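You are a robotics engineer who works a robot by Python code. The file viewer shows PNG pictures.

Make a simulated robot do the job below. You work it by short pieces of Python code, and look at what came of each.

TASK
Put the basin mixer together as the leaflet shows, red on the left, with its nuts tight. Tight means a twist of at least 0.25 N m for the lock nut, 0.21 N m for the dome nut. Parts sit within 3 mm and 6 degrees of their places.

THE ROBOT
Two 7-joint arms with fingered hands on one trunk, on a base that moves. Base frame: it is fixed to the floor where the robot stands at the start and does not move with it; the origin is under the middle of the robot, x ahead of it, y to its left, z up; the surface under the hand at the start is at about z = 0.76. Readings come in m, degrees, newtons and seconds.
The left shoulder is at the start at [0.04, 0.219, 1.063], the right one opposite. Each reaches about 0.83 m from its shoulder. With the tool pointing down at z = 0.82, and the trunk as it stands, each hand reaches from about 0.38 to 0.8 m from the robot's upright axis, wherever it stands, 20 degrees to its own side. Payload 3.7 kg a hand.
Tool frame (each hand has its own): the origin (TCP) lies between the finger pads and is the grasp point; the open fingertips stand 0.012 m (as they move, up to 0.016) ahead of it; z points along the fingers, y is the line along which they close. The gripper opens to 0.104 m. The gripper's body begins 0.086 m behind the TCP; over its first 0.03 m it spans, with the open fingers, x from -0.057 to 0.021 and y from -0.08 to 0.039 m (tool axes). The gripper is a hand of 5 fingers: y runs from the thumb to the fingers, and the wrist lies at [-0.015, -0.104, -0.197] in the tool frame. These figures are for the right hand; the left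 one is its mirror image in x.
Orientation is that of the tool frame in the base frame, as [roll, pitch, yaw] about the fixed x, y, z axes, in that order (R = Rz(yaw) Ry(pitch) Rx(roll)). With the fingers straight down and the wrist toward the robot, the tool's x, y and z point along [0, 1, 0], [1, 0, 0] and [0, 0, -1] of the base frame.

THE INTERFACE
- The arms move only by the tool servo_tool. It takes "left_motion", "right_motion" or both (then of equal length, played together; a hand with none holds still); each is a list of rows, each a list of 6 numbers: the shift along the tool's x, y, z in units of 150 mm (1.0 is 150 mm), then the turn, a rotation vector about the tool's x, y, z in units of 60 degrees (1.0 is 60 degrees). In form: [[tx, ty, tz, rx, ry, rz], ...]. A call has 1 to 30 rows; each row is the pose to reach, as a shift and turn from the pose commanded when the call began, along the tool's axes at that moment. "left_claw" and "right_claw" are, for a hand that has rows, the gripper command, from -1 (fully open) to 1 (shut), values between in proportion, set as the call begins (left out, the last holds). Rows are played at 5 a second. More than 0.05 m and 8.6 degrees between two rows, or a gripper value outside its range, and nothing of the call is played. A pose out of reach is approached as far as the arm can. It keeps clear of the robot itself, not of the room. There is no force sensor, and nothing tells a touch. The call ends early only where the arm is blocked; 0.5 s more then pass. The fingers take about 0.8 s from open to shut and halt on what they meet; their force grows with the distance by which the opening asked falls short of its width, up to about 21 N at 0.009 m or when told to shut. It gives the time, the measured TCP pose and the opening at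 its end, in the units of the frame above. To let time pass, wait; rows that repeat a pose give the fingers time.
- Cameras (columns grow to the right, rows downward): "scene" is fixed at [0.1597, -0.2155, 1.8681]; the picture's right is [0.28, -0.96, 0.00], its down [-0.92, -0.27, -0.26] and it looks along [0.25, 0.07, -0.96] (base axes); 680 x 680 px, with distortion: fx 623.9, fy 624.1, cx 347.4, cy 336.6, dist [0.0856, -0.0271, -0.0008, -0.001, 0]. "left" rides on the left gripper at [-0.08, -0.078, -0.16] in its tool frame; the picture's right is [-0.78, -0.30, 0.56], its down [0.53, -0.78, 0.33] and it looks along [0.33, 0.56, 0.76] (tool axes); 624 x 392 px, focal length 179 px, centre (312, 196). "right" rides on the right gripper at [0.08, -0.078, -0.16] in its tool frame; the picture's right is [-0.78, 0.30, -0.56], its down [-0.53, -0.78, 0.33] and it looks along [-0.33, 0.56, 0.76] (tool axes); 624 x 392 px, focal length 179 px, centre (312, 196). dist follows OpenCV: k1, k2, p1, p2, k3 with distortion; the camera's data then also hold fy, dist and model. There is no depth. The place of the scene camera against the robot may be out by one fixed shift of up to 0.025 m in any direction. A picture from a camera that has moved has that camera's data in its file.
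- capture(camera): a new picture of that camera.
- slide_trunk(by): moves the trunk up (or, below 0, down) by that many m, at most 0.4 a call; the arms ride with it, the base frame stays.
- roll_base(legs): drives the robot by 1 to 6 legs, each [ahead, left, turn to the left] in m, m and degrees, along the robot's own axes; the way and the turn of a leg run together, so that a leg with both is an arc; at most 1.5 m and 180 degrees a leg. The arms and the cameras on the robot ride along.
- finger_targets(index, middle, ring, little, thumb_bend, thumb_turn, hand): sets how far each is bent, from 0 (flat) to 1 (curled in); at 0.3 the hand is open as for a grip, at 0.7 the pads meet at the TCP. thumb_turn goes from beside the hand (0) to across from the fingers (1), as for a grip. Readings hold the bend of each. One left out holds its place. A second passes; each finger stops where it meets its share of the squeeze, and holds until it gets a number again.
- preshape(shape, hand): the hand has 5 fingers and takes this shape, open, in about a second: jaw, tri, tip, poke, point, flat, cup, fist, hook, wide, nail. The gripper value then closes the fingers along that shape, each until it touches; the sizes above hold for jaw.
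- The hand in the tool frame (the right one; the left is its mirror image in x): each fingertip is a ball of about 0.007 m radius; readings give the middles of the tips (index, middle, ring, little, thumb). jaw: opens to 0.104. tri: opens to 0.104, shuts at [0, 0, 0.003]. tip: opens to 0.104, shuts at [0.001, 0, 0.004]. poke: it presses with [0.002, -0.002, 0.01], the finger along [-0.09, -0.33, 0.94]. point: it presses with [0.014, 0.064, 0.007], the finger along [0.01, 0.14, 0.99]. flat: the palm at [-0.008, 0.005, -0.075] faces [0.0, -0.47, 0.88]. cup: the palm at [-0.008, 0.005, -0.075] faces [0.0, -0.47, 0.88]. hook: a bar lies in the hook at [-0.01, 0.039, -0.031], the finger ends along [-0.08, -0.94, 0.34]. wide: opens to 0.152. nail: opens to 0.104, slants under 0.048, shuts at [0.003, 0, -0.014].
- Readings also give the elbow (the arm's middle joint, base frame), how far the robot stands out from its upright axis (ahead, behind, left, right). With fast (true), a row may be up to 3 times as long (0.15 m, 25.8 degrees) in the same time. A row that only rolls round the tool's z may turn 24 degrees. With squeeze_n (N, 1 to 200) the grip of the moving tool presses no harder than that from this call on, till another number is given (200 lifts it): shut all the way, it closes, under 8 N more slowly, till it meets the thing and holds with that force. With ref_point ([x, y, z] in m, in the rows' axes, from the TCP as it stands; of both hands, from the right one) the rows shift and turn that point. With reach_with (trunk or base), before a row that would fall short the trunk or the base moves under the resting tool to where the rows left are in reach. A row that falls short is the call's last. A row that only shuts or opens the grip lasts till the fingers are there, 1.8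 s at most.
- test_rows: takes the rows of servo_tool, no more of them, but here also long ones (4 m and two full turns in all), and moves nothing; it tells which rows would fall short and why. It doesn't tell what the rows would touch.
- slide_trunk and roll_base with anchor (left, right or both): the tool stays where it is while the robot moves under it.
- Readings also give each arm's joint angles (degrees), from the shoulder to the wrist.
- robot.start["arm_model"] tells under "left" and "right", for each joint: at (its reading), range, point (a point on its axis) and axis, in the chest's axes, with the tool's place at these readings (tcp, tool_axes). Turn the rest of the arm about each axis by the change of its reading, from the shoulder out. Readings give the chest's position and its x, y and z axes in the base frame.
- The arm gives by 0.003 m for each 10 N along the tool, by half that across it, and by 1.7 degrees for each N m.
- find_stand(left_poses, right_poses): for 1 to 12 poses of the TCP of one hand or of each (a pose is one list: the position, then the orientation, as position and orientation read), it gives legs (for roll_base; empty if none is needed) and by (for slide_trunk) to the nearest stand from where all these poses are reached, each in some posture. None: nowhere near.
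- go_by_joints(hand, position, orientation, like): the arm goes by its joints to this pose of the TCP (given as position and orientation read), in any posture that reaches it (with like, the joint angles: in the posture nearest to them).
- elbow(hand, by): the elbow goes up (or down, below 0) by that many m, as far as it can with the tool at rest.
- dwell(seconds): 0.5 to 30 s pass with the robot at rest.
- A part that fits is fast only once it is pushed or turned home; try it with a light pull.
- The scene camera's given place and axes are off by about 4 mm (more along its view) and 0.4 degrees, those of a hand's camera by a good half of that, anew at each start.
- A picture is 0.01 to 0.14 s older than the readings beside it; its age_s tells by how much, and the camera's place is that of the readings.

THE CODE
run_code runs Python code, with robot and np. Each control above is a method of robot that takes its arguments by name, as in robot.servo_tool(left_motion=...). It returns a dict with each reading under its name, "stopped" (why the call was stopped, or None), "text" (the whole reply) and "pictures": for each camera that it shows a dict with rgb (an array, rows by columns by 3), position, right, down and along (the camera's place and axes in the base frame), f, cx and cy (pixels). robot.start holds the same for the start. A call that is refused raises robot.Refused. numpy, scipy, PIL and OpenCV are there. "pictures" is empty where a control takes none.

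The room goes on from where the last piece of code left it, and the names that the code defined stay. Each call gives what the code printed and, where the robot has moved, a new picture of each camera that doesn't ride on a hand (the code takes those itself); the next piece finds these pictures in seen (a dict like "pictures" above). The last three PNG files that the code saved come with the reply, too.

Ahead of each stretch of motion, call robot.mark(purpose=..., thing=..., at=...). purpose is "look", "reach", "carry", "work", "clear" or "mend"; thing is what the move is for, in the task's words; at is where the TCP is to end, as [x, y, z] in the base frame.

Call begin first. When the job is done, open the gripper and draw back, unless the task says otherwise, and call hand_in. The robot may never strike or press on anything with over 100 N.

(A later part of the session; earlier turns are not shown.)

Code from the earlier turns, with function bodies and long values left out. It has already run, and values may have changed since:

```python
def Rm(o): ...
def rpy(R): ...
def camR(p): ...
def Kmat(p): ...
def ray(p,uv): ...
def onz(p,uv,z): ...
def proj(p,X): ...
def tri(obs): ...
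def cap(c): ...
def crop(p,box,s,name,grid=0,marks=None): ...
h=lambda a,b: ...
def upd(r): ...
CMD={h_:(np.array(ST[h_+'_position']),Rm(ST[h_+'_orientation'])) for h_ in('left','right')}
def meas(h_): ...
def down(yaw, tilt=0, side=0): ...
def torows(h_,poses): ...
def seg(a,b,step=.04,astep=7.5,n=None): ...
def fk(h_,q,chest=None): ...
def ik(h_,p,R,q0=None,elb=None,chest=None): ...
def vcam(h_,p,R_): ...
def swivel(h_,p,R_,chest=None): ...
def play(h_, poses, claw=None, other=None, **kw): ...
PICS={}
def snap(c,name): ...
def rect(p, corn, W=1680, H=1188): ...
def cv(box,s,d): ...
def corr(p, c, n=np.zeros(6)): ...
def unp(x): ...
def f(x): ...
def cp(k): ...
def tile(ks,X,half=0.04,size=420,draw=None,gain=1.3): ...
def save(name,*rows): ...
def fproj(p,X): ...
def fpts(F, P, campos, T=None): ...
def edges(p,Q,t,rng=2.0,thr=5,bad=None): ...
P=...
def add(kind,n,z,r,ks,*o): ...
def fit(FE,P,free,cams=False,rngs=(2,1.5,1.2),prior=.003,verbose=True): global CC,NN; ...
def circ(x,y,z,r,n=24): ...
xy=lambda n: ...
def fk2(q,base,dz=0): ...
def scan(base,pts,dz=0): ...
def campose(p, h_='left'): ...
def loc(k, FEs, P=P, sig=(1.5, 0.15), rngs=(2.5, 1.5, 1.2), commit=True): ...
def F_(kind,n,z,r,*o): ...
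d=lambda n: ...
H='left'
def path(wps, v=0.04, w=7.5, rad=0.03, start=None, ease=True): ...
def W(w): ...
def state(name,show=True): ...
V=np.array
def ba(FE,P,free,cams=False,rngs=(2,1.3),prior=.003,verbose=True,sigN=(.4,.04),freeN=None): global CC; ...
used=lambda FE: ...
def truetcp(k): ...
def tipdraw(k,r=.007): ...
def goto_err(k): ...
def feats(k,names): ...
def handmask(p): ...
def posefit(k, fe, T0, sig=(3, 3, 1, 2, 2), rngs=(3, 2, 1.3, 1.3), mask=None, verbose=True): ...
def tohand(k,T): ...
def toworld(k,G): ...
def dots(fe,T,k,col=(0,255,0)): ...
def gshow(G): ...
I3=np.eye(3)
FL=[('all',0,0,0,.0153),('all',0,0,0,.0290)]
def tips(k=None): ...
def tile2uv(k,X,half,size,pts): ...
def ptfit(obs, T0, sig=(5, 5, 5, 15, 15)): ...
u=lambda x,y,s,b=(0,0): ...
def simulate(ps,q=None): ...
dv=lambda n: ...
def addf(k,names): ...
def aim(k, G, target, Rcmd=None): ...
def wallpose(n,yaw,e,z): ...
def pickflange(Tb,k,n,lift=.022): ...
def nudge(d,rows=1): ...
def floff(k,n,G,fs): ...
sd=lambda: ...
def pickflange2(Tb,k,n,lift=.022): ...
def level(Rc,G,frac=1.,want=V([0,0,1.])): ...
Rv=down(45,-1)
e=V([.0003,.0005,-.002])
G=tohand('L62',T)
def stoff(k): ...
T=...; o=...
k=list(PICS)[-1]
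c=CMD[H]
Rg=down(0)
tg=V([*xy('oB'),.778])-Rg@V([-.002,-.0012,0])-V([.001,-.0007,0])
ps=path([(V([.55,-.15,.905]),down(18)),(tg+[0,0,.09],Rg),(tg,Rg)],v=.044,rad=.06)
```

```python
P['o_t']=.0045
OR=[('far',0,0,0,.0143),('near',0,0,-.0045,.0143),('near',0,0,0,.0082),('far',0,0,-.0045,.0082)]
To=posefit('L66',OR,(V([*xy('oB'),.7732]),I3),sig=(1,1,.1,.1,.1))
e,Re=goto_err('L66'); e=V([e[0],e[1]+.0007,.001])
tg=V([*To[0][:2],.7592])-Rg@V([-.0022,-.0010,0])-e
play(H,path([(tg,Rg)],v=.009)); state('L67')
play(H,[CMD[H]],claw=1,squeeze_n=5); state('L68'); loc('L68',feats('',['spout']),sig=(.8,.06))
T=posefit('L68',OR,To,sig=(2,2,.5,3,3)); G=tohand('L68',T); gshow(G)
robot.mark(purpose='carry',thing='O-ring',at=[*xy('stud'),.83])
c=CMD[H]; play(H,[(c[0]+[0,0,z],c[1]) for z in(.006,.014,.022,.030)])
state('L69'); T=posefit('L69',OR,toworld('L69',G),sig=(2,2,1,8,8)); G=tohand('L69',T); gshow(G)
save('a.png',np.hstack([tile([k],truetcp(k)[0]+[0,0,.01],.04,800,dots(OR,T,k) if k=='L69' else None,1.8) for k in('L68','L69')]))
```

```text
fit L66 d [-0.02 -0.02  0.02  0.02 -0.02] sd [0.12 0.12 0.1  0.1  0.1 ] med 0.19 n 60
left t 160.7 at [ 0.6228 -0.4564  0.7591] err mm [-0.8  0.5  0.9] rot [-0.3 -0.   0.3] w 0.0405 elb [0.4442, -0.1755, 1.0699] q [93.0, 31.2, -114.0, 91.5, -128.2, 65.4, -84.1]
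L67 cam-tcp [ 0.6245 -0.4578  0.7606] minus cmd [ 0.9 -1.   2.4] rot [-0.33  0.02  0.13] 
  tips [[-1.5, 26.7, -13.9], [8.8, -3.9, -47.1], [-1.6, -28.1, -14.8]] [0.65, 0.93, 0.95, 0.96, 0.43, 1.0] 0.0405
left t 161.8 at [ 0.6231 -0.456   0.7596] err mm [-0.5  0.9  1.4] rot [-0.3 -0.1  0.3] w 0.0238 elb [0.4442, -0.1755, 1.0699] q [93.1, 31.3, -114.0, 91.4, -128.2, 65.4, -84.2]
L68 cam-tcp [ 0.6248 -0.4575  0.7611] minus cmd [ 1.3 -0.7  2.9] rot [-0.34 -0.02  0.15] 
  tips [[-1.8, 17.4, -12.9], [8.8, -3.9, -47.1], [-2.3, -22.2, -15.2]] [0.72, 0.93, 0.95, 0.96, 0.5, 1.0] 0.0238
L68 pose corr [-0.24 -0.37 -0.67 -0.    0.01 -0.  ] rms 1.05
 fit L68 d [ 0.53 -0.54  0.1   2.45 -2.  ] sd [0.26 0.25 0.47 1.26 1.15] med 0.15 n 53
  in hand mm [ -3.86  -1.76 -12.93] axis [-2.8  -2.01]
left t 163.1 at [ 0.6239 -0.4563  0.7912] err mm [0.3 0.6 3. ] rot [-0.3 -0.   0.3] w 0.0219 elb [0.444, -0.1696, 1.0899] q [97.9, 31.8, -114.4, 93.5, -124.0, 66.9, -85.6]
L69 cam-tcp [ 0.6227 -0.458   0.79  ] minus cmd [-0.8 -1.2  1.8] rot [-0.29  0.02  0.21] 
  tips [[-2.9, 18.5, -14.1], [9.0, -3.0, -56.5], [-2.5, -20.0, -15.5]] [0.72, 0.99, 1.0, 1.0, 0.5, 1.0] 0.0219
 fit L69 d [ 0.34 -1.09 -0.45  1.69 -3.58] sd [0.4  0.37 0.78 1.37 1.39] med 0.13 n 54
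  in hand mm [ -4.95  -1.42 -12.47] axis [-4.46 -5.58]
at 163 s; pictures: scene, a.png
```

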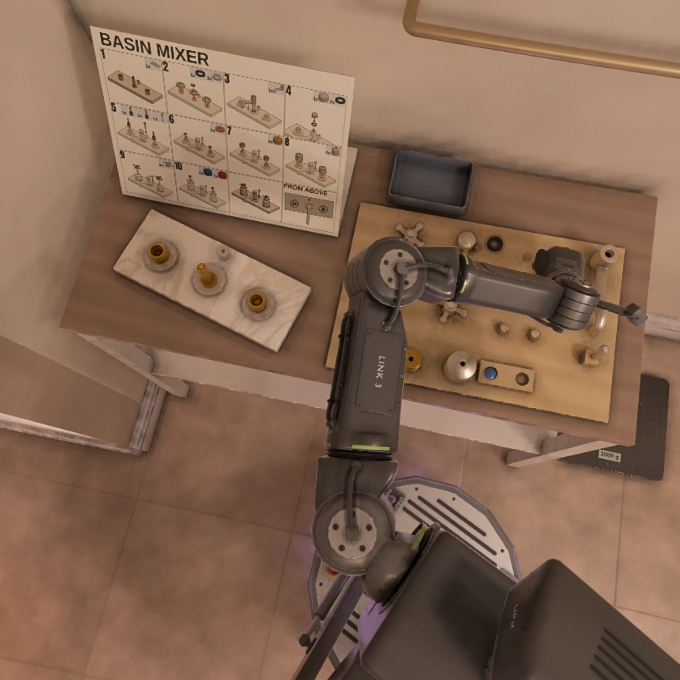

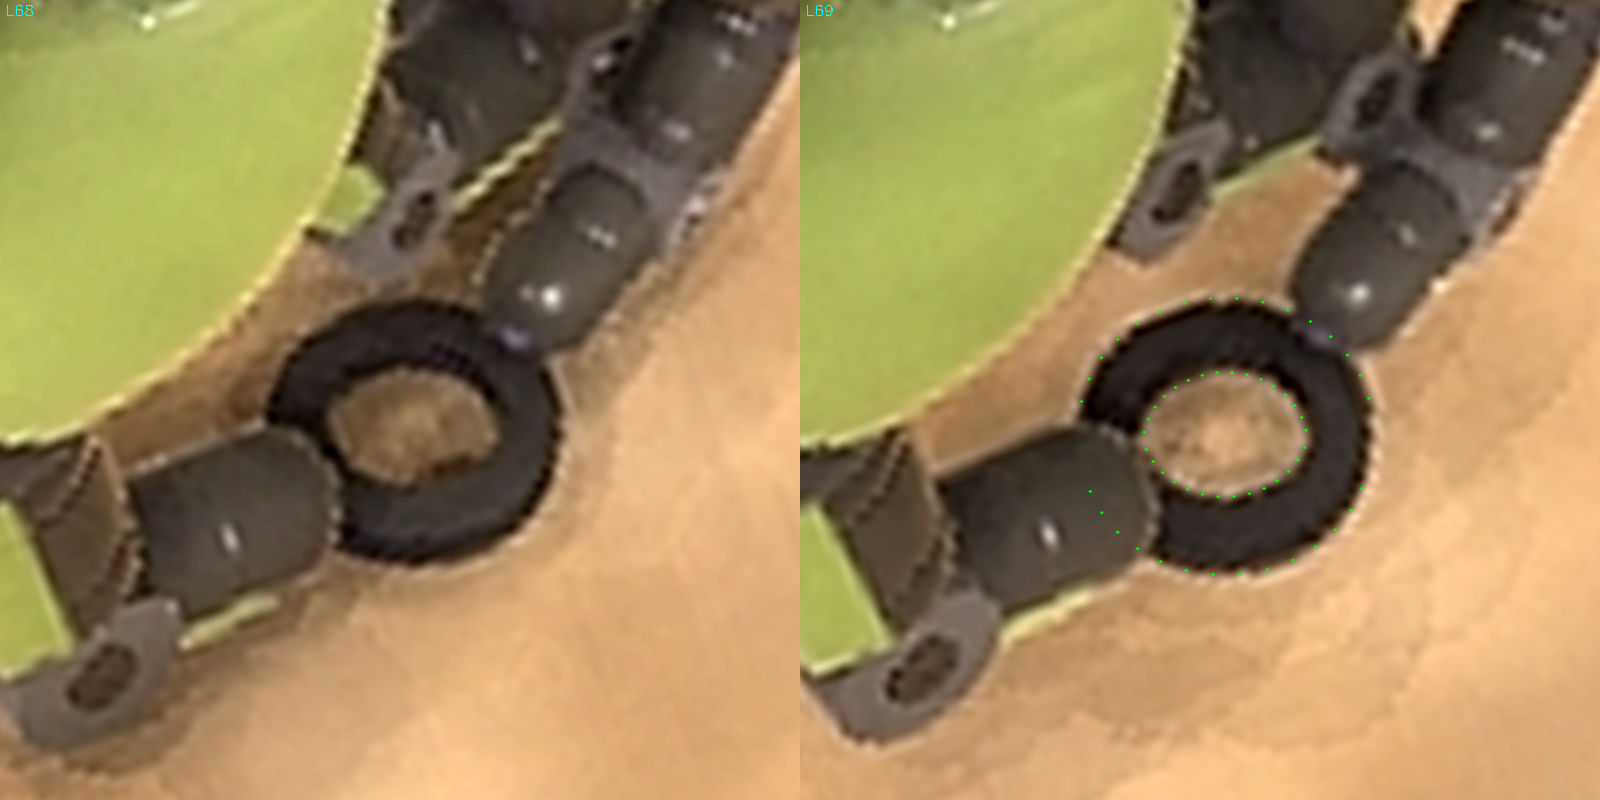

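```python
Rv=level(down(45),G,.7); e=V([-.0005,-.0005,-.002]); tg=V([*xy('stud'),.872])-Rv@G[0]-e
c=CMD[H]
ps=path([(c[0]+[0,.02,.075],c[1]),(V([.55,-.15,.885]),down(20)),(V([tg[0],tg[1],.89]),Rv),(tg,Rv)],v=.038,rad=.04); simulate(ps)
play(H,ps+[ps[-1]])
DECKF=lambda:feats('',['vR','guide','wA','nutA'])
p=state('L70'); loc('L70',DECKF(),sig=(.8,.06))
T=posefit('L70',OR,toworld('L70',G),sig=(2,2,.6,5,5)); G=tohand('L70',T); gshow(G); print('off',(T[0]-[*xy('stud'),.86])*1000,np.degrees(T[1][:2,2]))
sd=lambda z1=.8445,z2=.856:[(circ(*xy('stud'),z1,.0076),(0,0,255)),(circ(*xy('stud'),z2,.0035),(255,255,255))]
save('a.png',tile(['L70'],T[0]-[0,0,.02],.045,800,dots(OR,T,'L70')+sd(),1.6),tile(['L62','L63','L65','L21'],[*xy('stud'),.85],.018,400,sd(),1.6))
```

```text
sim: rows 20 margin 19.0 elbow ymax 0.088 end q [ 121.  123. -101.  104. -124.   83. -136.] [0.1016 0.0817 0.9752]
left t 168.4 at [0.4606 0.1458 0.8612] err mm [-2.6 -0.9 -0. ] rot [-0.2  0.1 -0.2] w 0.0 elb [0.0992, 0.0822, 0.9757] q [121.6, 123.3, -101.9, 104.0, -124.1, 82.3, -136.2]
L70 cam-tcp [0.4628 0.1464 0.858 ] minus cmd [-0.4 -0.3 -3.3] rot [ 0.02  0.03 -0.07] 
  tips [[-3.8, 3.7, -14.0], [7.7, -3.0, -56.9], [-3.1, -7.6, -14.7]] [0.76, 0.99, 1.0, 1.0, 0.5, 1.0] 0.0
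L70 pose corr [-1.27 -1.43  1.18 -0.    0.   -0.  ] rms 0.8
 fit L70 d [-2.86  0.14 -0.03  6.13 -0.65] sd [0.24 0.36 0.58 2.02 2.97] med 0.5 n 40
  in hand mm [ -2.83  -3.35 -12.43] axis [ -8.28 -10.3 ]
off [-4.0338 -1.1038 11.8872] [-0.8548 -8.2548]
at 168 s; pictures: scene, a.png
```

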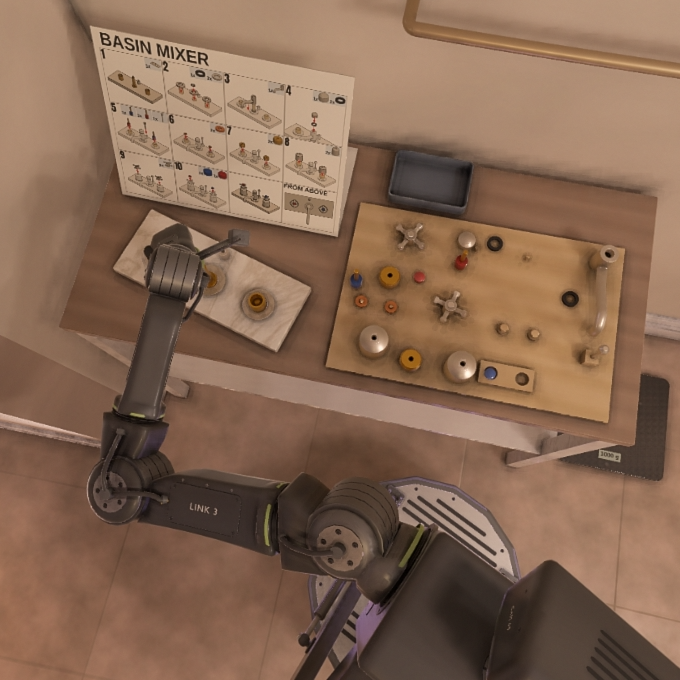

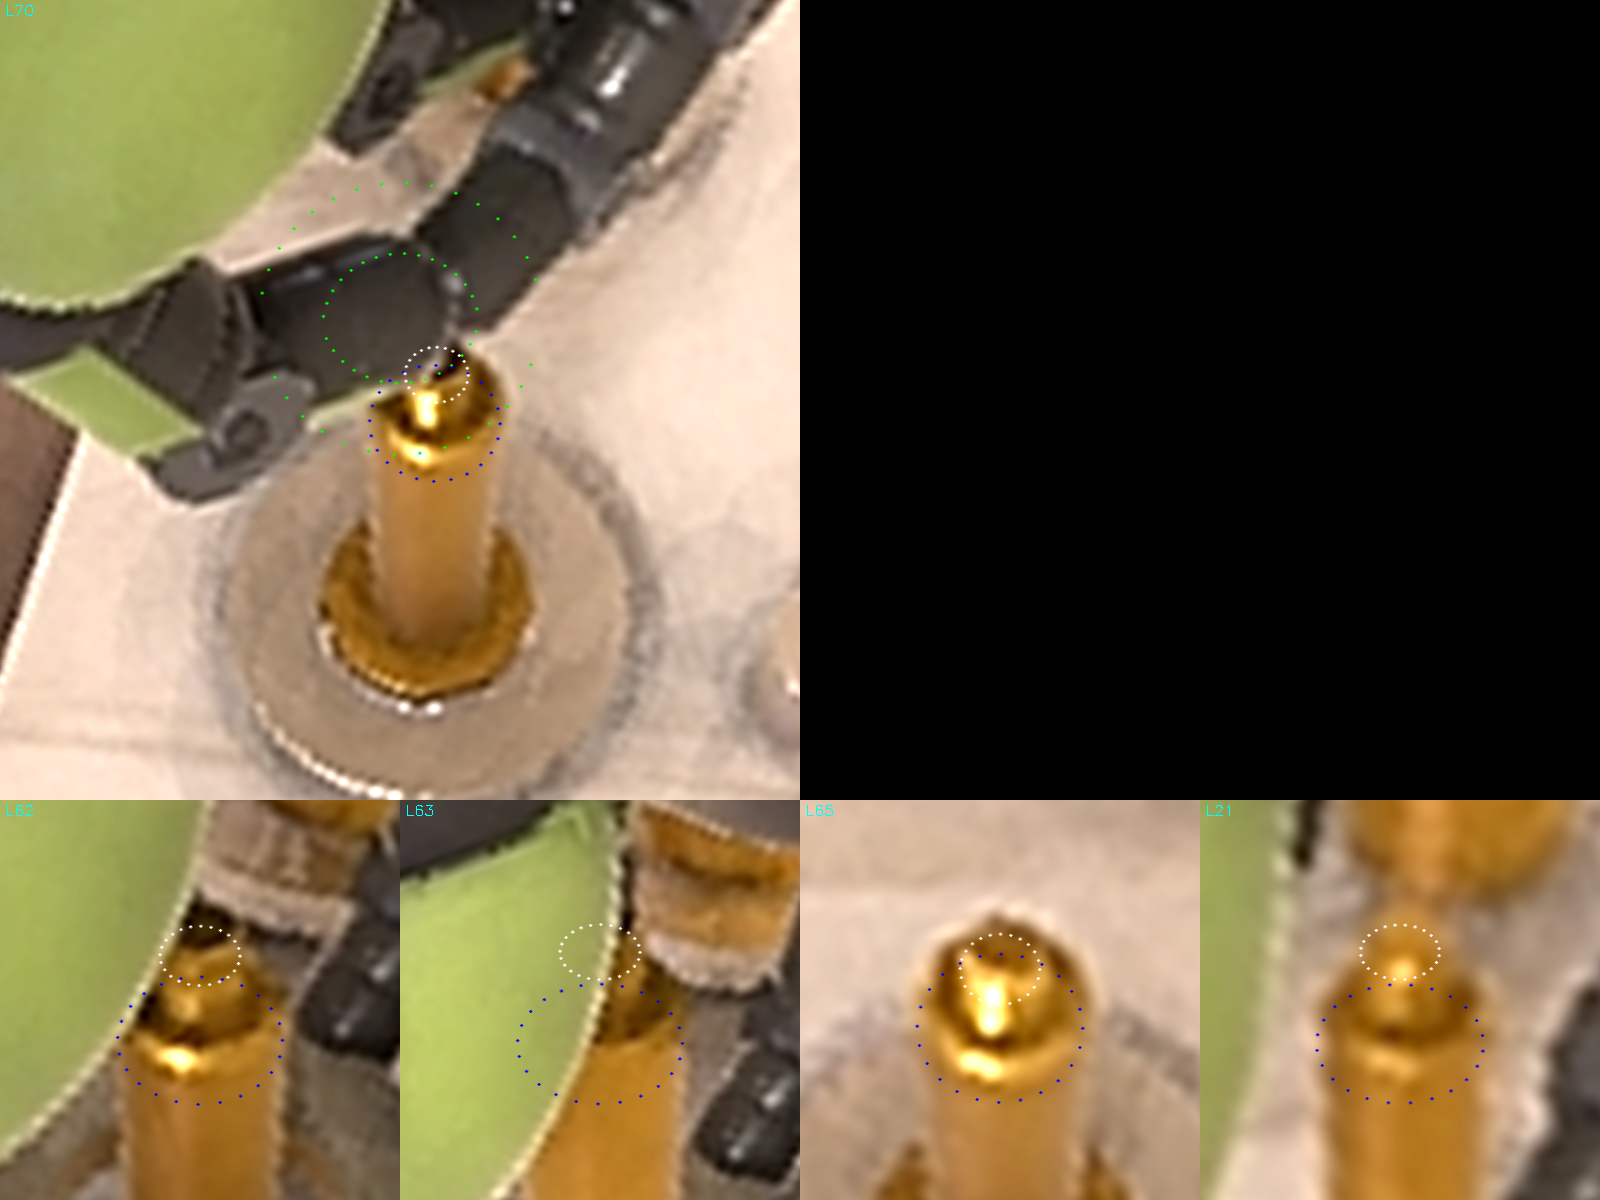

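```python
S70=snap('scene','S70'); X=onz(cp('S70'),(570,298),.772)
To=posefit('S70',OR,(V([X[0],X[1],.7732]),I3),sig=(3,3,.1,.1,.1)); print(To[0]); P['oBx'],P['oBy']=To[0][:2]
robot.mark(purpose='mend',thing='O-ring',at=[*xy('oB'),.761])
Rg=down(0); tg=V([*xy('oB'),.775])-Rg@V([-.002,-.0012,0])-V([.0005,-.0015,.001])
c=CMD[H]
ps=path([(c[0]+[0,0,.035],c[1]),(V([.55,-.15,.895]),down(18)),(tg+[0,0,.09],Rg),(tg,Rg)],v=.044,rad=.05); simulate(ps)
play(H,ps+[ps[-1]],claw=W(.038),squeeze_n=200)
p=state('L71'); loc('L71',feats('',['oB','spout']),sig=(.8,.06)); print(goto_err('L71')[0])
To=posefit('L71',OR,To,sig=(1,1,.1,.1,.1)); gshow(tohand('L71',To))
save('a.png',tile(['L71'],[*xy('oB'),.775],.05,700,tipdraw('L71'),1.6))
```

```text
fit S70 d [-0.56 -0.09  0.    0.    0.  ] sd [0.18 0.19 0.1  0.1  0.1 ] med 0.17 n 60
[ 0.6193 -0.4984  0.7732]
sim: rows 19 margin 19.4 elbow ymax 0.091 end q [  93.   25. -111.   86. -125.   68.  -85.] [ 0.4482 -0.2116  1.0695]
left t 173.4 at [ 0.621  -0.4952  0.7771] err mm [ 1.  -0.3  3.1] rot [-0.1 -0.   0.1] w 0.0373 elb [0.4463, -0.2084, 1.0792] q [94.4, 25.2, -112.9, 87.6, -124.7, 67.7, -84.5]
L71 cam-tcp [ 0.6219 -0.4949  0.7769] minus cmd [ 1.9 -0.   2.9] rot [-0.11  0.05  0.15] 
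  tips [[-1.7, 25.4, -13.0], [7.9, -3.4, -48.0], [-2.6, -26.6, -15.4]] [0.66, 0.93, 0.95, 0.96, 0.45, 1.0] 0.0373
L71 pose corr [ 0.1  -0.94 -1.1  -0.    0.01 -0.01] rms 1.06
[ 0.002  -0.001   0.0018]
 fit L71 d [-0.12 -0.14  0.01  0.01 -0.01] sd [0.14 0.13 0.1  0.1  0.1 ] med 0.13 n 55
  in hand mm [-2.63 -2.83  2.58] axis [-0.12 -0.06]
at 173 s; pictures: scene, a.png
```

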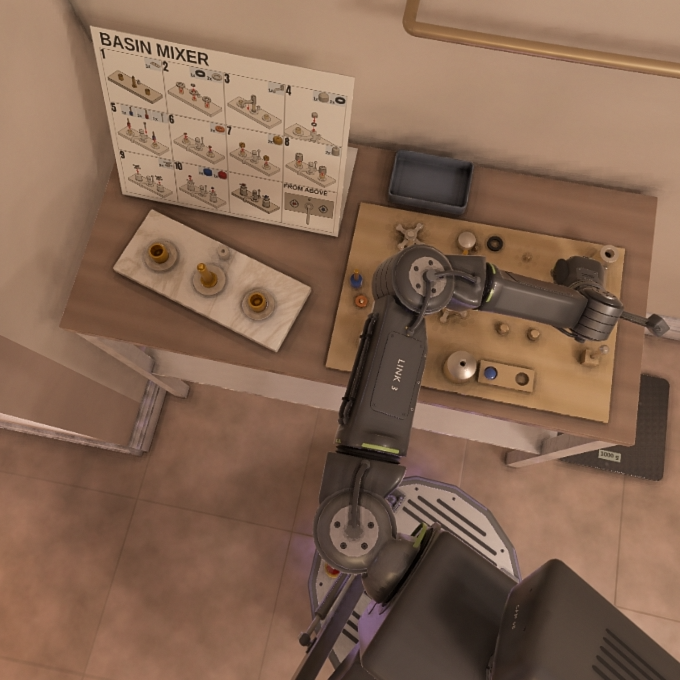

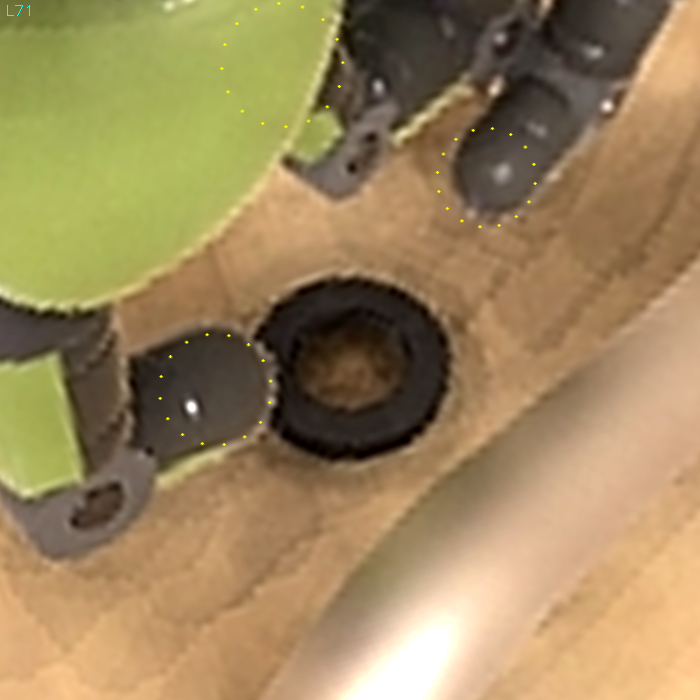

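```python
def centre_and_pinch(k0,n,fe,To,gx,gy,ztcp,locf,sq,tol=.0006,lift=True):
    k=k0
    for it in range(3):
        g=tohand(k,To)[0]; c=CMD[H]; pp,R_=truetcp(k)
        d_=R_@V([g[0]-gx,g[1]-gy,0]); d_[2]=(ztcp-pp[2]) if it==0 else 0
        if it and abs(g[0]-gx)<tol: break
        if it==0: play(H,path([(c[0]+d_,c[1])],v=.008))
        else: play(H,[(c[0]+d_+[0,0,.002],c[1]),(c[0]+d_,c[1])])
        k=n+'abc'[it]; state(k,False); loc(k,locf(),sig=(.8,.06)); To=posefit(k,fe,To,sig=(1,1,.1,.1,.1)); gshow(tohand(k,To)); print('  z',truetcp(k)[0][2])
    return To,k
To,k=centre_and_pinch('L71','L72',OR,To,-.0019,-.0015,.7598,lambda:feats('',['oB','spout']),3)
print(tips()[[0,4]])
```

```text
left t 174.4 at [ 0.6188 -0.4951  0.7618] err mm [0.2 0.5 3.8] rot [-0.1 -0.   0.1] w 0.0374 elb [0.4506, -0.214, 1.0704] q [92.7, 24.6, -113.5, 87.0, -126.4, 66.9, -83.1]
L72a pose corr [ 0.51  0.69 -0.7   0.01  0.01 -0.01] rms 1.04
 fit L72a d [-0.03 -0.04  0.02  0.02 -0.02] sd [0.13 0.13 0.1  0.1  0.1 ] med 0.2 n 58
  in hand mm [ -1.83  -0.98 -12.79] axis [-0.05  0.03]
  z 0.7604412516159973
[[-0.0017  0.0254 -0.013 ]
 [-0.0026 -0.0266 -0.0154]]
at 174 s; pictures: scene
```

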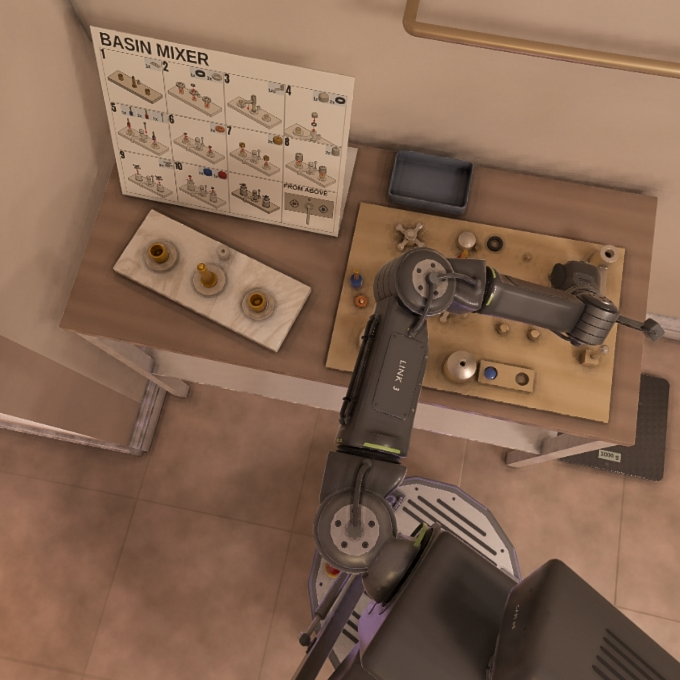

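```python
play(H,[CMD[H]],claw=1,squeeze_n=3); state('L73'); loc('L73',feats('',['spout']),sig=(.8,.06))
T=posefit('L73',OR,To,sig=(2,2,.5,3,3)); G=tohand('L73',T); gshow(G)
robot.mark(purpose='carry',thing='O-ring',at=[*xy('stud'),.83])
c=CMD[H]; play(H,[(c[0]+[0,0,z],c[1]) for z in(.006,.014,.022)])
state('L74'); T=posefit('L74',OR,toworld('L74',G),sig=(2,2,1,8,8)); G=tohand('L74',T); gshow(G)
c=CMD[H]; play(H,path([(c[0]+[-.02,.06,.02],c[1])],v=.012))
state('L75'); T=posefit('L75',OR,toworld('L75',G),sig=(2,2,1,8,8)); G=tohand('L75',T); gshow(G)
save('a.png',np.hstack([tile([k],truetcp(k)[0]+[0,0,.01],.035,560,dots(OR,T,k) if k=='L75' else None,1.8) for k in('L73','L74','L75')]))
```

```text
left t 175.5 at [ 0.6188 -0.496   0.7613] err mm [ 0.2 -0.4  3.3] rot [-0.   0.   0.1] w 0.0266 elb [0.4506, -0.214, 1.0704] q [92.6, 24.6, -113.6, 87.0, -126.4, 66.9, -83.1]
L73 cam-tcp [ 0.619  -0.4973  0.7601] minus cmd [ 0.3 -1.7  2.1] rot [-0.05  0.04  0.15] 
  tips [[-3.3, 17.6, -13.9], [8.1, -4.2, -48.9], [-2.0, -22.4, -15.6]] [0.72, 0.94, 0.96, 0.97, 0.5, 1.0] 0.0266
L73 pose corr [-0.15  0.11 -0.53 -0.    0.01  0.  ] rms 1.17
 fit L73 d [-1.8  -0.58 -0.01  1.82 -1.06] sd [0.29 0.27 0.47 1.43 1.4 ] med 0.22 n 56
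  in hand mm [ -1.91  -1.49 -13.68] axis [-1.9  -1.13]
left t 176.6 at [ 0.6175 -0.4947  0.7809] err mm [-1.1  0.9  0.9] rot [-0.   0.   0.1] w 0.0238 elb [0.4468, -0.2122, 1.0797] q [94.7, 25.3, -112.6, 88.4, -124.6, 68.4, -84.3]
L74 cam-tcp [ 0.6176 -0.4965  0.7802] minus cmd [-1.1 -1.   0.2] rot [-0.12  0.05  0.06] 
  tips [[-3.0, 16.9, -14.4], [7.6, -4.1, -53.0], [-2.5, -20.1, -14.6]] [0.72, 0.97, 0.98, 0.99, 0.5, 1.0] 0.0238
 fit L74 d [-1.19 -2.27 -0.91 -2.55 -6.97] sd [0.45 0.39 0.83 1.57 1.66] med 0.22 n 57
  in hand mm [ -4.18  -2.68 -12.77] axis [ 0.66 -8.07]
left t 178.5 at [ 0.5986 -0.4348  0.8021] err mm [-0.   0.8  2.1] rot [-0.1 -0.   0.1] w 0.0237 elb [0.4367, -0.1509, 1.1018] q [100.5, 36.4, -115.3, 102.1, -124.9, 69.5, -83.0]
L75 cam-tcp [ 0.5988 -0.4367  0.8019] minus cmd [ 0.2 -1.1  1.9] rot [0.01 0.01 0.17] 
  tips [[-3.0, 16.9, -14.4], [7.6, -4.1, -53.0], [-2.5, -20.1, -14.6]] [0.72, 0.97, 0.98, 0.99, 0.5, 1.0] 0.0237
 fit L75 d [ 0.22  0.14 -0.51  0.66 -1.89] sd [0.41 0.38 0.8  1.31 1.46] med 0.19 n 56
  in hand mm [ -4.04  -2.46 -12.26] axis [ 0.01 -9.94]
at 178 s; pictures: scene, a.png
```

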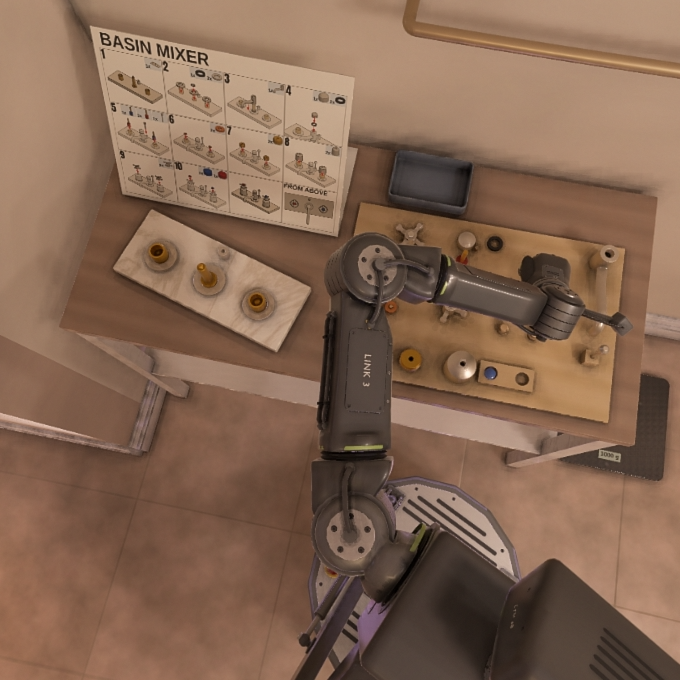

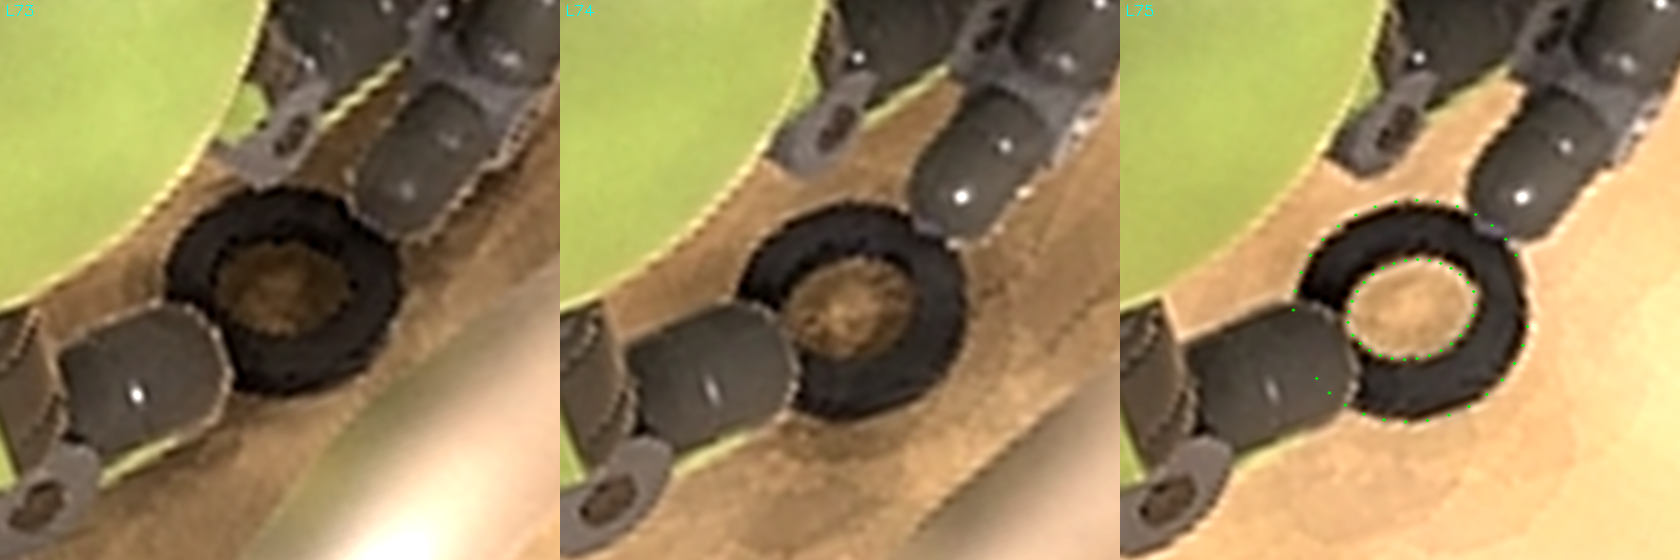

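```python
R75=snap('right','R75'); loc('R75',feats('',['oA','spout','dome']),sig=(1.5,.15)); loc('L75',feats('',['spout']),sig=(.8,.06))
T=toworld('L75',G); cdir=(T[0]-cp('L75')['position']); cdir/=np.linalg.norm(cdir); T2=(T[0]+cdir*.004,T[1])
save('a.png',tile(['R75'],T[0],.045,1000,dots(OR,T,'R75')+dots(OR,T2,'R75',(255,0,0)),1.9))
```

```text
R75 pose corr [ 0.11 -0.03  0.12  0.02 -0.02 -0.02] rms 0.7
L75 pose corr [-0.2   0.12 -0.54  0.    0.01  0.  ] rms 0.93
at 178 s; pictures: a.png
```

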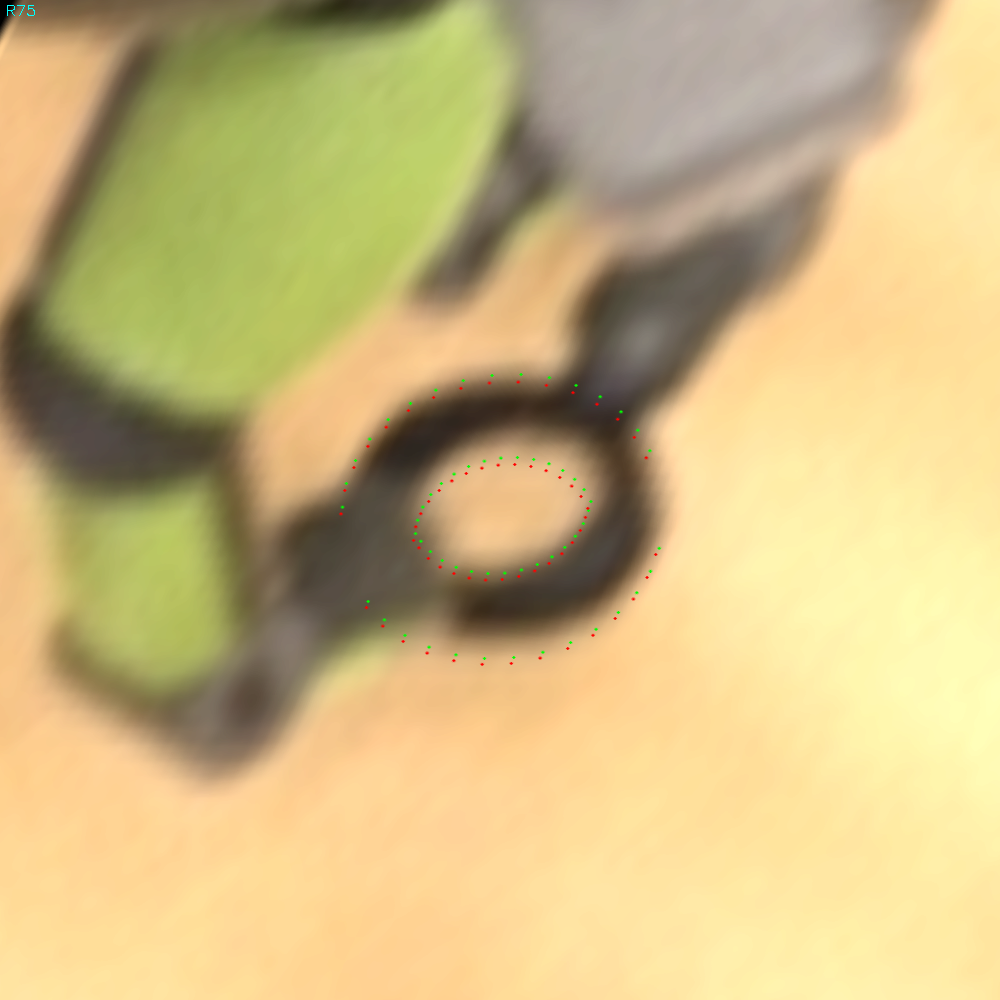

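```python
for k in('L66','L67','L71','L72a','L68','L69','L73','L74','L75'):
    T0=toworld(k,G) if k in('L68','L69','L73','L74','L75') else (V([*(xy('oB') if k[1]=='7' else (.6223,-.4611)),.7732]),I3)
    T=posefit(k,OR,T0,sig=(5,5,10,10,10),verbose=False,rngs=(2,1.5,1.3,1.3)); print(k,T[0][2].round(4),end=''); gshow(tohand(k,T))
```

```text
L66 0.7739  in hand mm [-0.24 -0.25  5.93] axis [-2.19 -1.67]
L67 0.7746  in hand mm [ -3.54  -2.43 -13.95] axis [-1.79 -2.02]
L71 0.7732  in hand mm [-2.61 -2.86  2.6 ] axis [-0.66 -1.57]
L72a 0.7736  in hand mm [ -2.06  -1.23 -13.19] axis [-1.42 -1.8 ]
L68 0.7736  in hand mm [ -4.01  -1.91 -13.22] axis [-2.92 -2.2 ]
L69 0.8017  in hand mm [ -4.58  -1.03 -11.67] axis [-4.85 -6.21]
L73 0.7751  in hand mm [ -4.79  -5.7  -15.59] axis [-11.31 -24.14]
L74 0.7909  in hand mm [ -3.27  -1.69 -10.68] axis [-0.82 -9.47]
L75 0.8119  in hand mm [ -3.29  -1.65 -10.58] axis [ -1.23 -10.34]
at 178 s; pictures: none, as the robot has not moved
```

```python
P.update(p1x=.5266,p1y=-.3915,p2x=.5309,p2y=-.4463,p_z=.785,p_r=.0065,p_sr=.010,p_sz=.775)
FEp=[(F_('all','p1','p_z','p_r'),['L4','L16','L7','L54','S70','L3']),(F_('all','p2','p_z','p_r'),['L4','L16','L7','S70','L3','L75'])]
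ba(FEp,P,used(FEp),rngs=(2.5,2,1.3),prior=.005)
pd=lambda n:[circ(*xy(n),P['p_z'],P['p_r']),(circ(*xy(n),.7685,.010),(255,0,0)),(circ(*xy(n),.777,.010),(0,0,255))]
save('a.png',tile(['L4','L16','L54','L59'],[*xy('p1'),.778],.02,420,pd('p1'),1.5),tile(['L4','L17','L75','R75'],[*xy('p2'),.778],.02,420,pd('p2'),1.5))
```

```text
{'L16': 0.42, 'L3': 0.18, 'L4': 0.25, 'L54': 0.53, 'L7': 0.19, 'L75': 0.74, 'S70': 0.15} 
 {'p1x': 528.2, 'p1y': -393.7, 'p2x': 532.8, 'p2y': -448.4, 'p_r': 6.7, 'p_z': 784.3}
at 178 s; pictures: a.png
```

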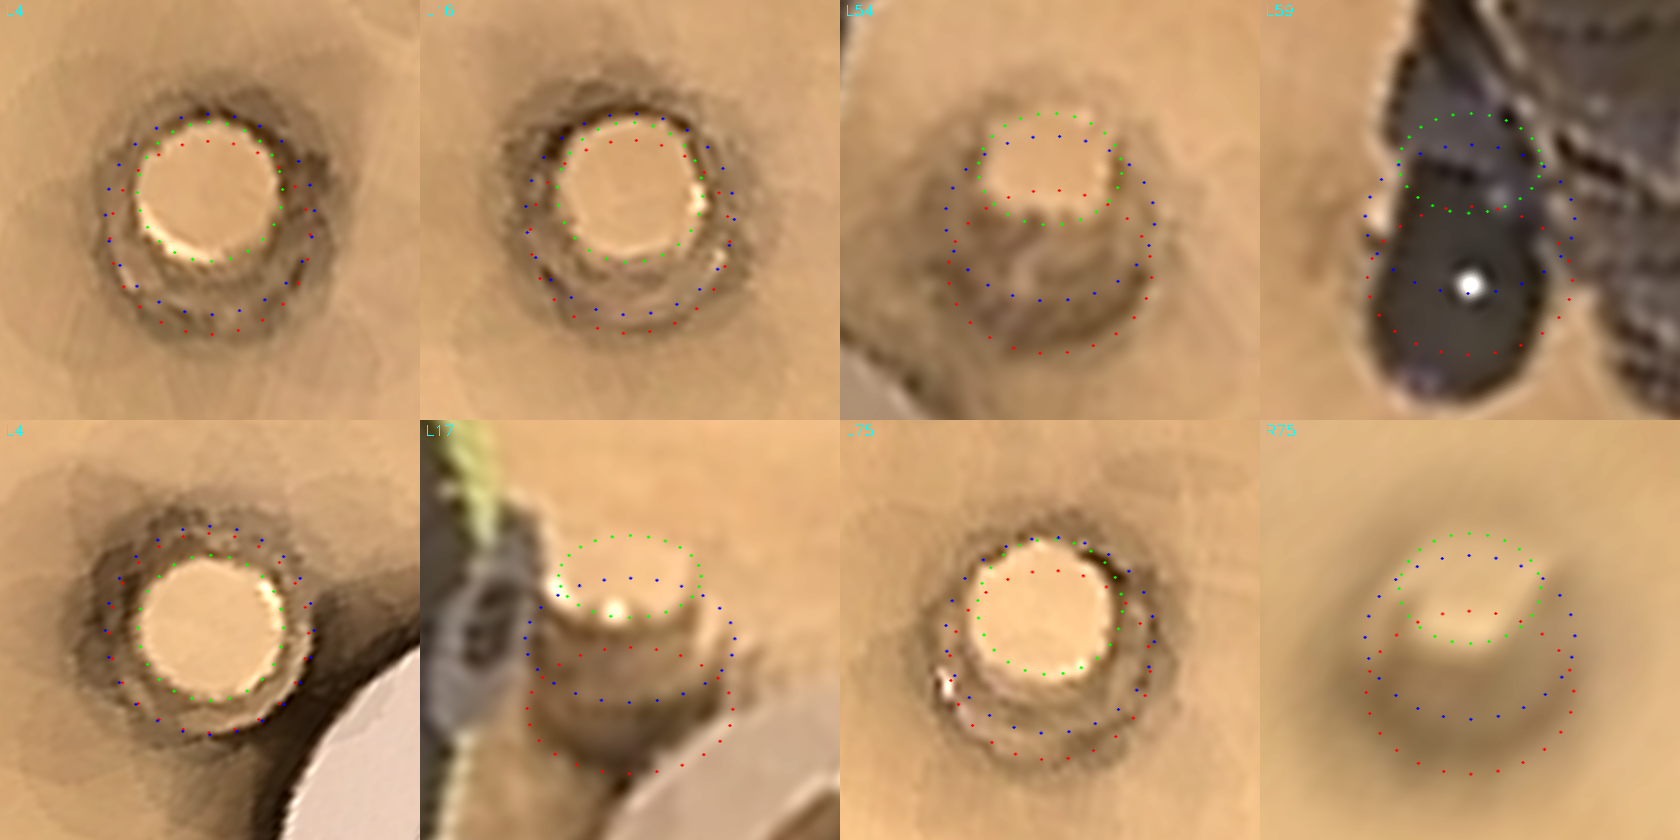

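```python
T=posefit('L75',OR,toworld('L75',G),sig=(5,5,10,10,10),verbose=False); G=tohand('L75',T); G=(G[0]+[.0002,.0002,.0004],G[1])
Rp=level(down(0),G,.7); e,Re=goto_err('L75'); tg=V([*xy('p2'),.7935])-Re@Rp@G[0]-e
robot.mark(purpose='carry',thing='O-ring',at=list(tg))
ps=path([(tg+[0,0,.012],Rp),(tg,Rp)],v=.016,w=3,rad=.01); play(H,ps+[ps[-1]])
state('L76'); loc('L76',feats('',['spout'])+[F_('all','p1','p_z','p_r')],sig=(.8,.06))
T=posefit('L76',OR,toworld('L76',G),sig=(2,2,.7,6,6)); G=tohand('L76',T); gshow(G); print('off',(T[0]-[*xy('p2'),P['p_z']])*1000,np.degrees(T[1][:2,2]))
save('a.png',tile(['L76'],T[0],.03,800,dots(OR,T,'L76')+[(circ(*xy('p2'),P['p_z'],P['p_r']),(255,0,0))],1.9))
```

```text
left t 180.2 at [ 0.5318 -0.4458  0.7845] err mm [-1.2 -1.3  2.7] rot [-0.2  0.2  0.2] w 0.0216 elb [0.44, -0.1477, 1.0912] q [98.9, 36.5, -113.8, 109.5, -120.5, 72.6, -78.3]
L76 cam-tcp [ 0.5343 -0.4449  0.7833] minus cmd [ 1.3 -0.4  1.4] rot [-0.11  0.22  0.14] 
  tips [[-2.1, 18.1, -12.9], [7.6, -4.1, -53.0], [-2.1, -19.5, -15.0]] [0.72, 0.97, 0.99, 0.99, 0.5, 1.0] 0.0216
L76 pose corr [-0.21 -0.68 -0.42 -0.    0.01 -0.01] rms 0.78
 fit L76 d [ 0.34 -0.04 -0.05  0.61  3.4 ] sd [0.26 0.29 0.64 1.5  1.68] med 0.22 n 56
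  in hand mm [ -3.12  -1.1  -10.17] axis [-1.85 -6.98]
off [ 1.4908 -0.1147  8.7885] [ 0.5157 -0.8753]
at 180 s; pictures: scene, a.png
```

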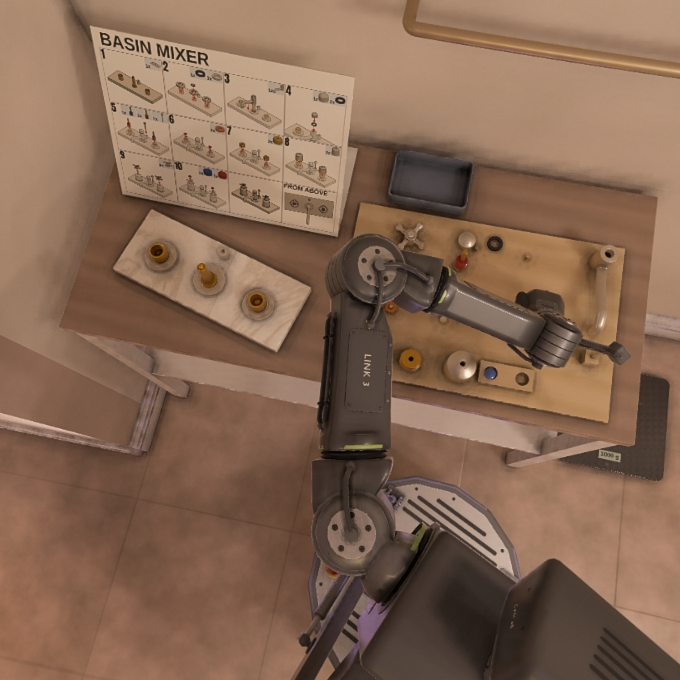

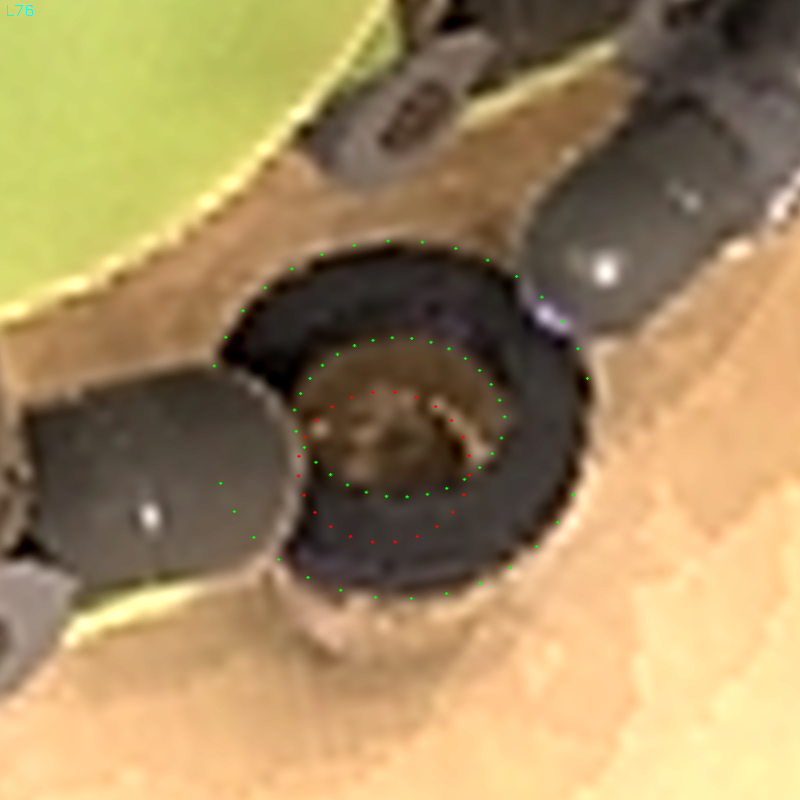

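```python
c=CMD[H]; play(H,[(c[0]+[-.0013,.0001,-z],c[1]) for z in(.001,.004,.007,.0105)])
state('L77'); loc('L77',feats('',['spout'])+[F_('all','p1','p_z','p_r')],sig=(.8,.06))
T=posefit('L77',OR,toworld('L77',G),sig=(2,2,.7,6,6)); gshow(tohand('L77',T)); print('off',(T[0]-[*xy('p2'),P['p_z']])*1000,np.degrees(T[1][:2,2]))
save('a.png',tile(['L77'],T[0],.03,700,dots(OR,T,'L77')+[(circ(*xy('p2'),P['p_z'],P['p_r']),(255,0,0))],1.9))
if T[0][2]<.7845:
    c=CMD[H]; play(H,[c],claw=W(.038),squeeze_n=200)
    robot.mark(purpose='reach',thing='O-ring',at=[*xy('p2'),.783])
    play(H,path([(c[0]+[0,0,.015],c[1]),(V([*xy('p2'),.812]),down(5,-2))],v=.016,rad=.008))
    upd(robot.preshape(shape='tri',hand='left'))
    play(H,path([(V([*xy('p2'),.800]),down(5,-2))],v=.008),claw=W(.04))
    state('L78'); loc('L78',feats('',['spout'])+[F_('all','p1','p_z','p_r'),F_('all','p2','p_z','p_r')],sig=(.8,.06))
    To=posefit('L78',OR,(V([*xy('p2'),.7815]),I3),sig=(1,1,2,2,2)); print(To[0],np.degrees(To[1][:2,2]))
    save('b.png',tile(['L78'],To[0],.04,700,dots(OR,To,'L78')+tipdraw('L78'),1.9))
```

```text
left t 181.3 at [ 0.5309 -0.4446  0.7721] err mm [-0.8 -0.2  0.8] rot [-0.2  0.1  0.2] w 0.0216 elb [0.4374, -0.1499, 1.088] q [97.6, 36.2, -114.4, 109.3, -122.0, 71.9, -77.4]
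L77 cam-tcp [ 0.5325 -0.4447  0.7726] minus cmd [ 0.9 -0.4  1.3] rot [-0.1   0.2   0.14] 
  tips [[-2.1, 18.1, -12.9], [7.6, -4.1, -53.0], [-2.1, -19.5, -15.0]] [0.72, 0.97, 0.99, 0.99, 0.5, 1.0] 0.0216
L77 pose corr [-0.12 -0.53 -0.4  -0.    0.01 -0.01] rms 0.81
 fit L77 d [-0.17  0.44  0.21 -5.52 -2.04] sd [0.28 0.31 0.65 1.44 1.83] med 0.28 n 42
  in hand mm [ -2.69  -1.29 -10.37] axis [ 3.67 -8.96]
off [-0.3294  0.6147 -1.6424] [-1.5415  4.6232]
left t 182.6 at [ 0.5308 -0.4446  0.7723] err mm [-0.9 -0.2  1. ] rot [-0.2  0.1  0.2] w 0.0386 elb [0.4374, -0.1499, 1.088] q [97.6, 36.2, -114.3, 109.3, -122.0, 72.0, -77.4]
left t 183.8 at [ 0.5319 -0.4471  0.8135] err mm [-0.9  1.3  1.5] rot [-0.1 -0.1  0.2] w 0.0378 elb [0.4403, -0.1613, 1.1064] q [101.6, 34.0, -112.8, 112.4, -122.1, 80.7, -70.5]
left t 185.9 at [ 0.5314 -0.4481  0.8011] err mm [-1.4  0.3  1.1] rot [-0.1 -0.  -0. ] w 0.0476 elb [0.4421, -0.1635, 1.0998] q [100.2, 33.7, -113.5, 112.0, -123.5, 80.0, -69.8]
L78 cam-tcp [ 0.5326 -0.4485  0.7999] minus cmd [-0.2 -0.1 -0.1] rot [-0.04  0.1   0.1 ] 
  tips [[-7.6, 29.6, 4.2], [8.1, 29.7, 4.0], [-0.8, -31.3, 3.2]] [0.53, 0.52, 0.95, 0.96, 0.5, 1.0] 0.0476
L78 pose corr [ 0.04 -0.33  0.44 -0.   -0.   -0.02] rms 0.76
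 fit L78 d [-1.21  0.03  0.19  1.17 -0.4 ] sd [0.36 0.47 1.01 1.38 1.48] med 0.12 n 49
[ 0.5316 -0.4484  0.7817] [-0.3984 -1.1704]
at 186 s; pictures: scene, a.png, b.png
```

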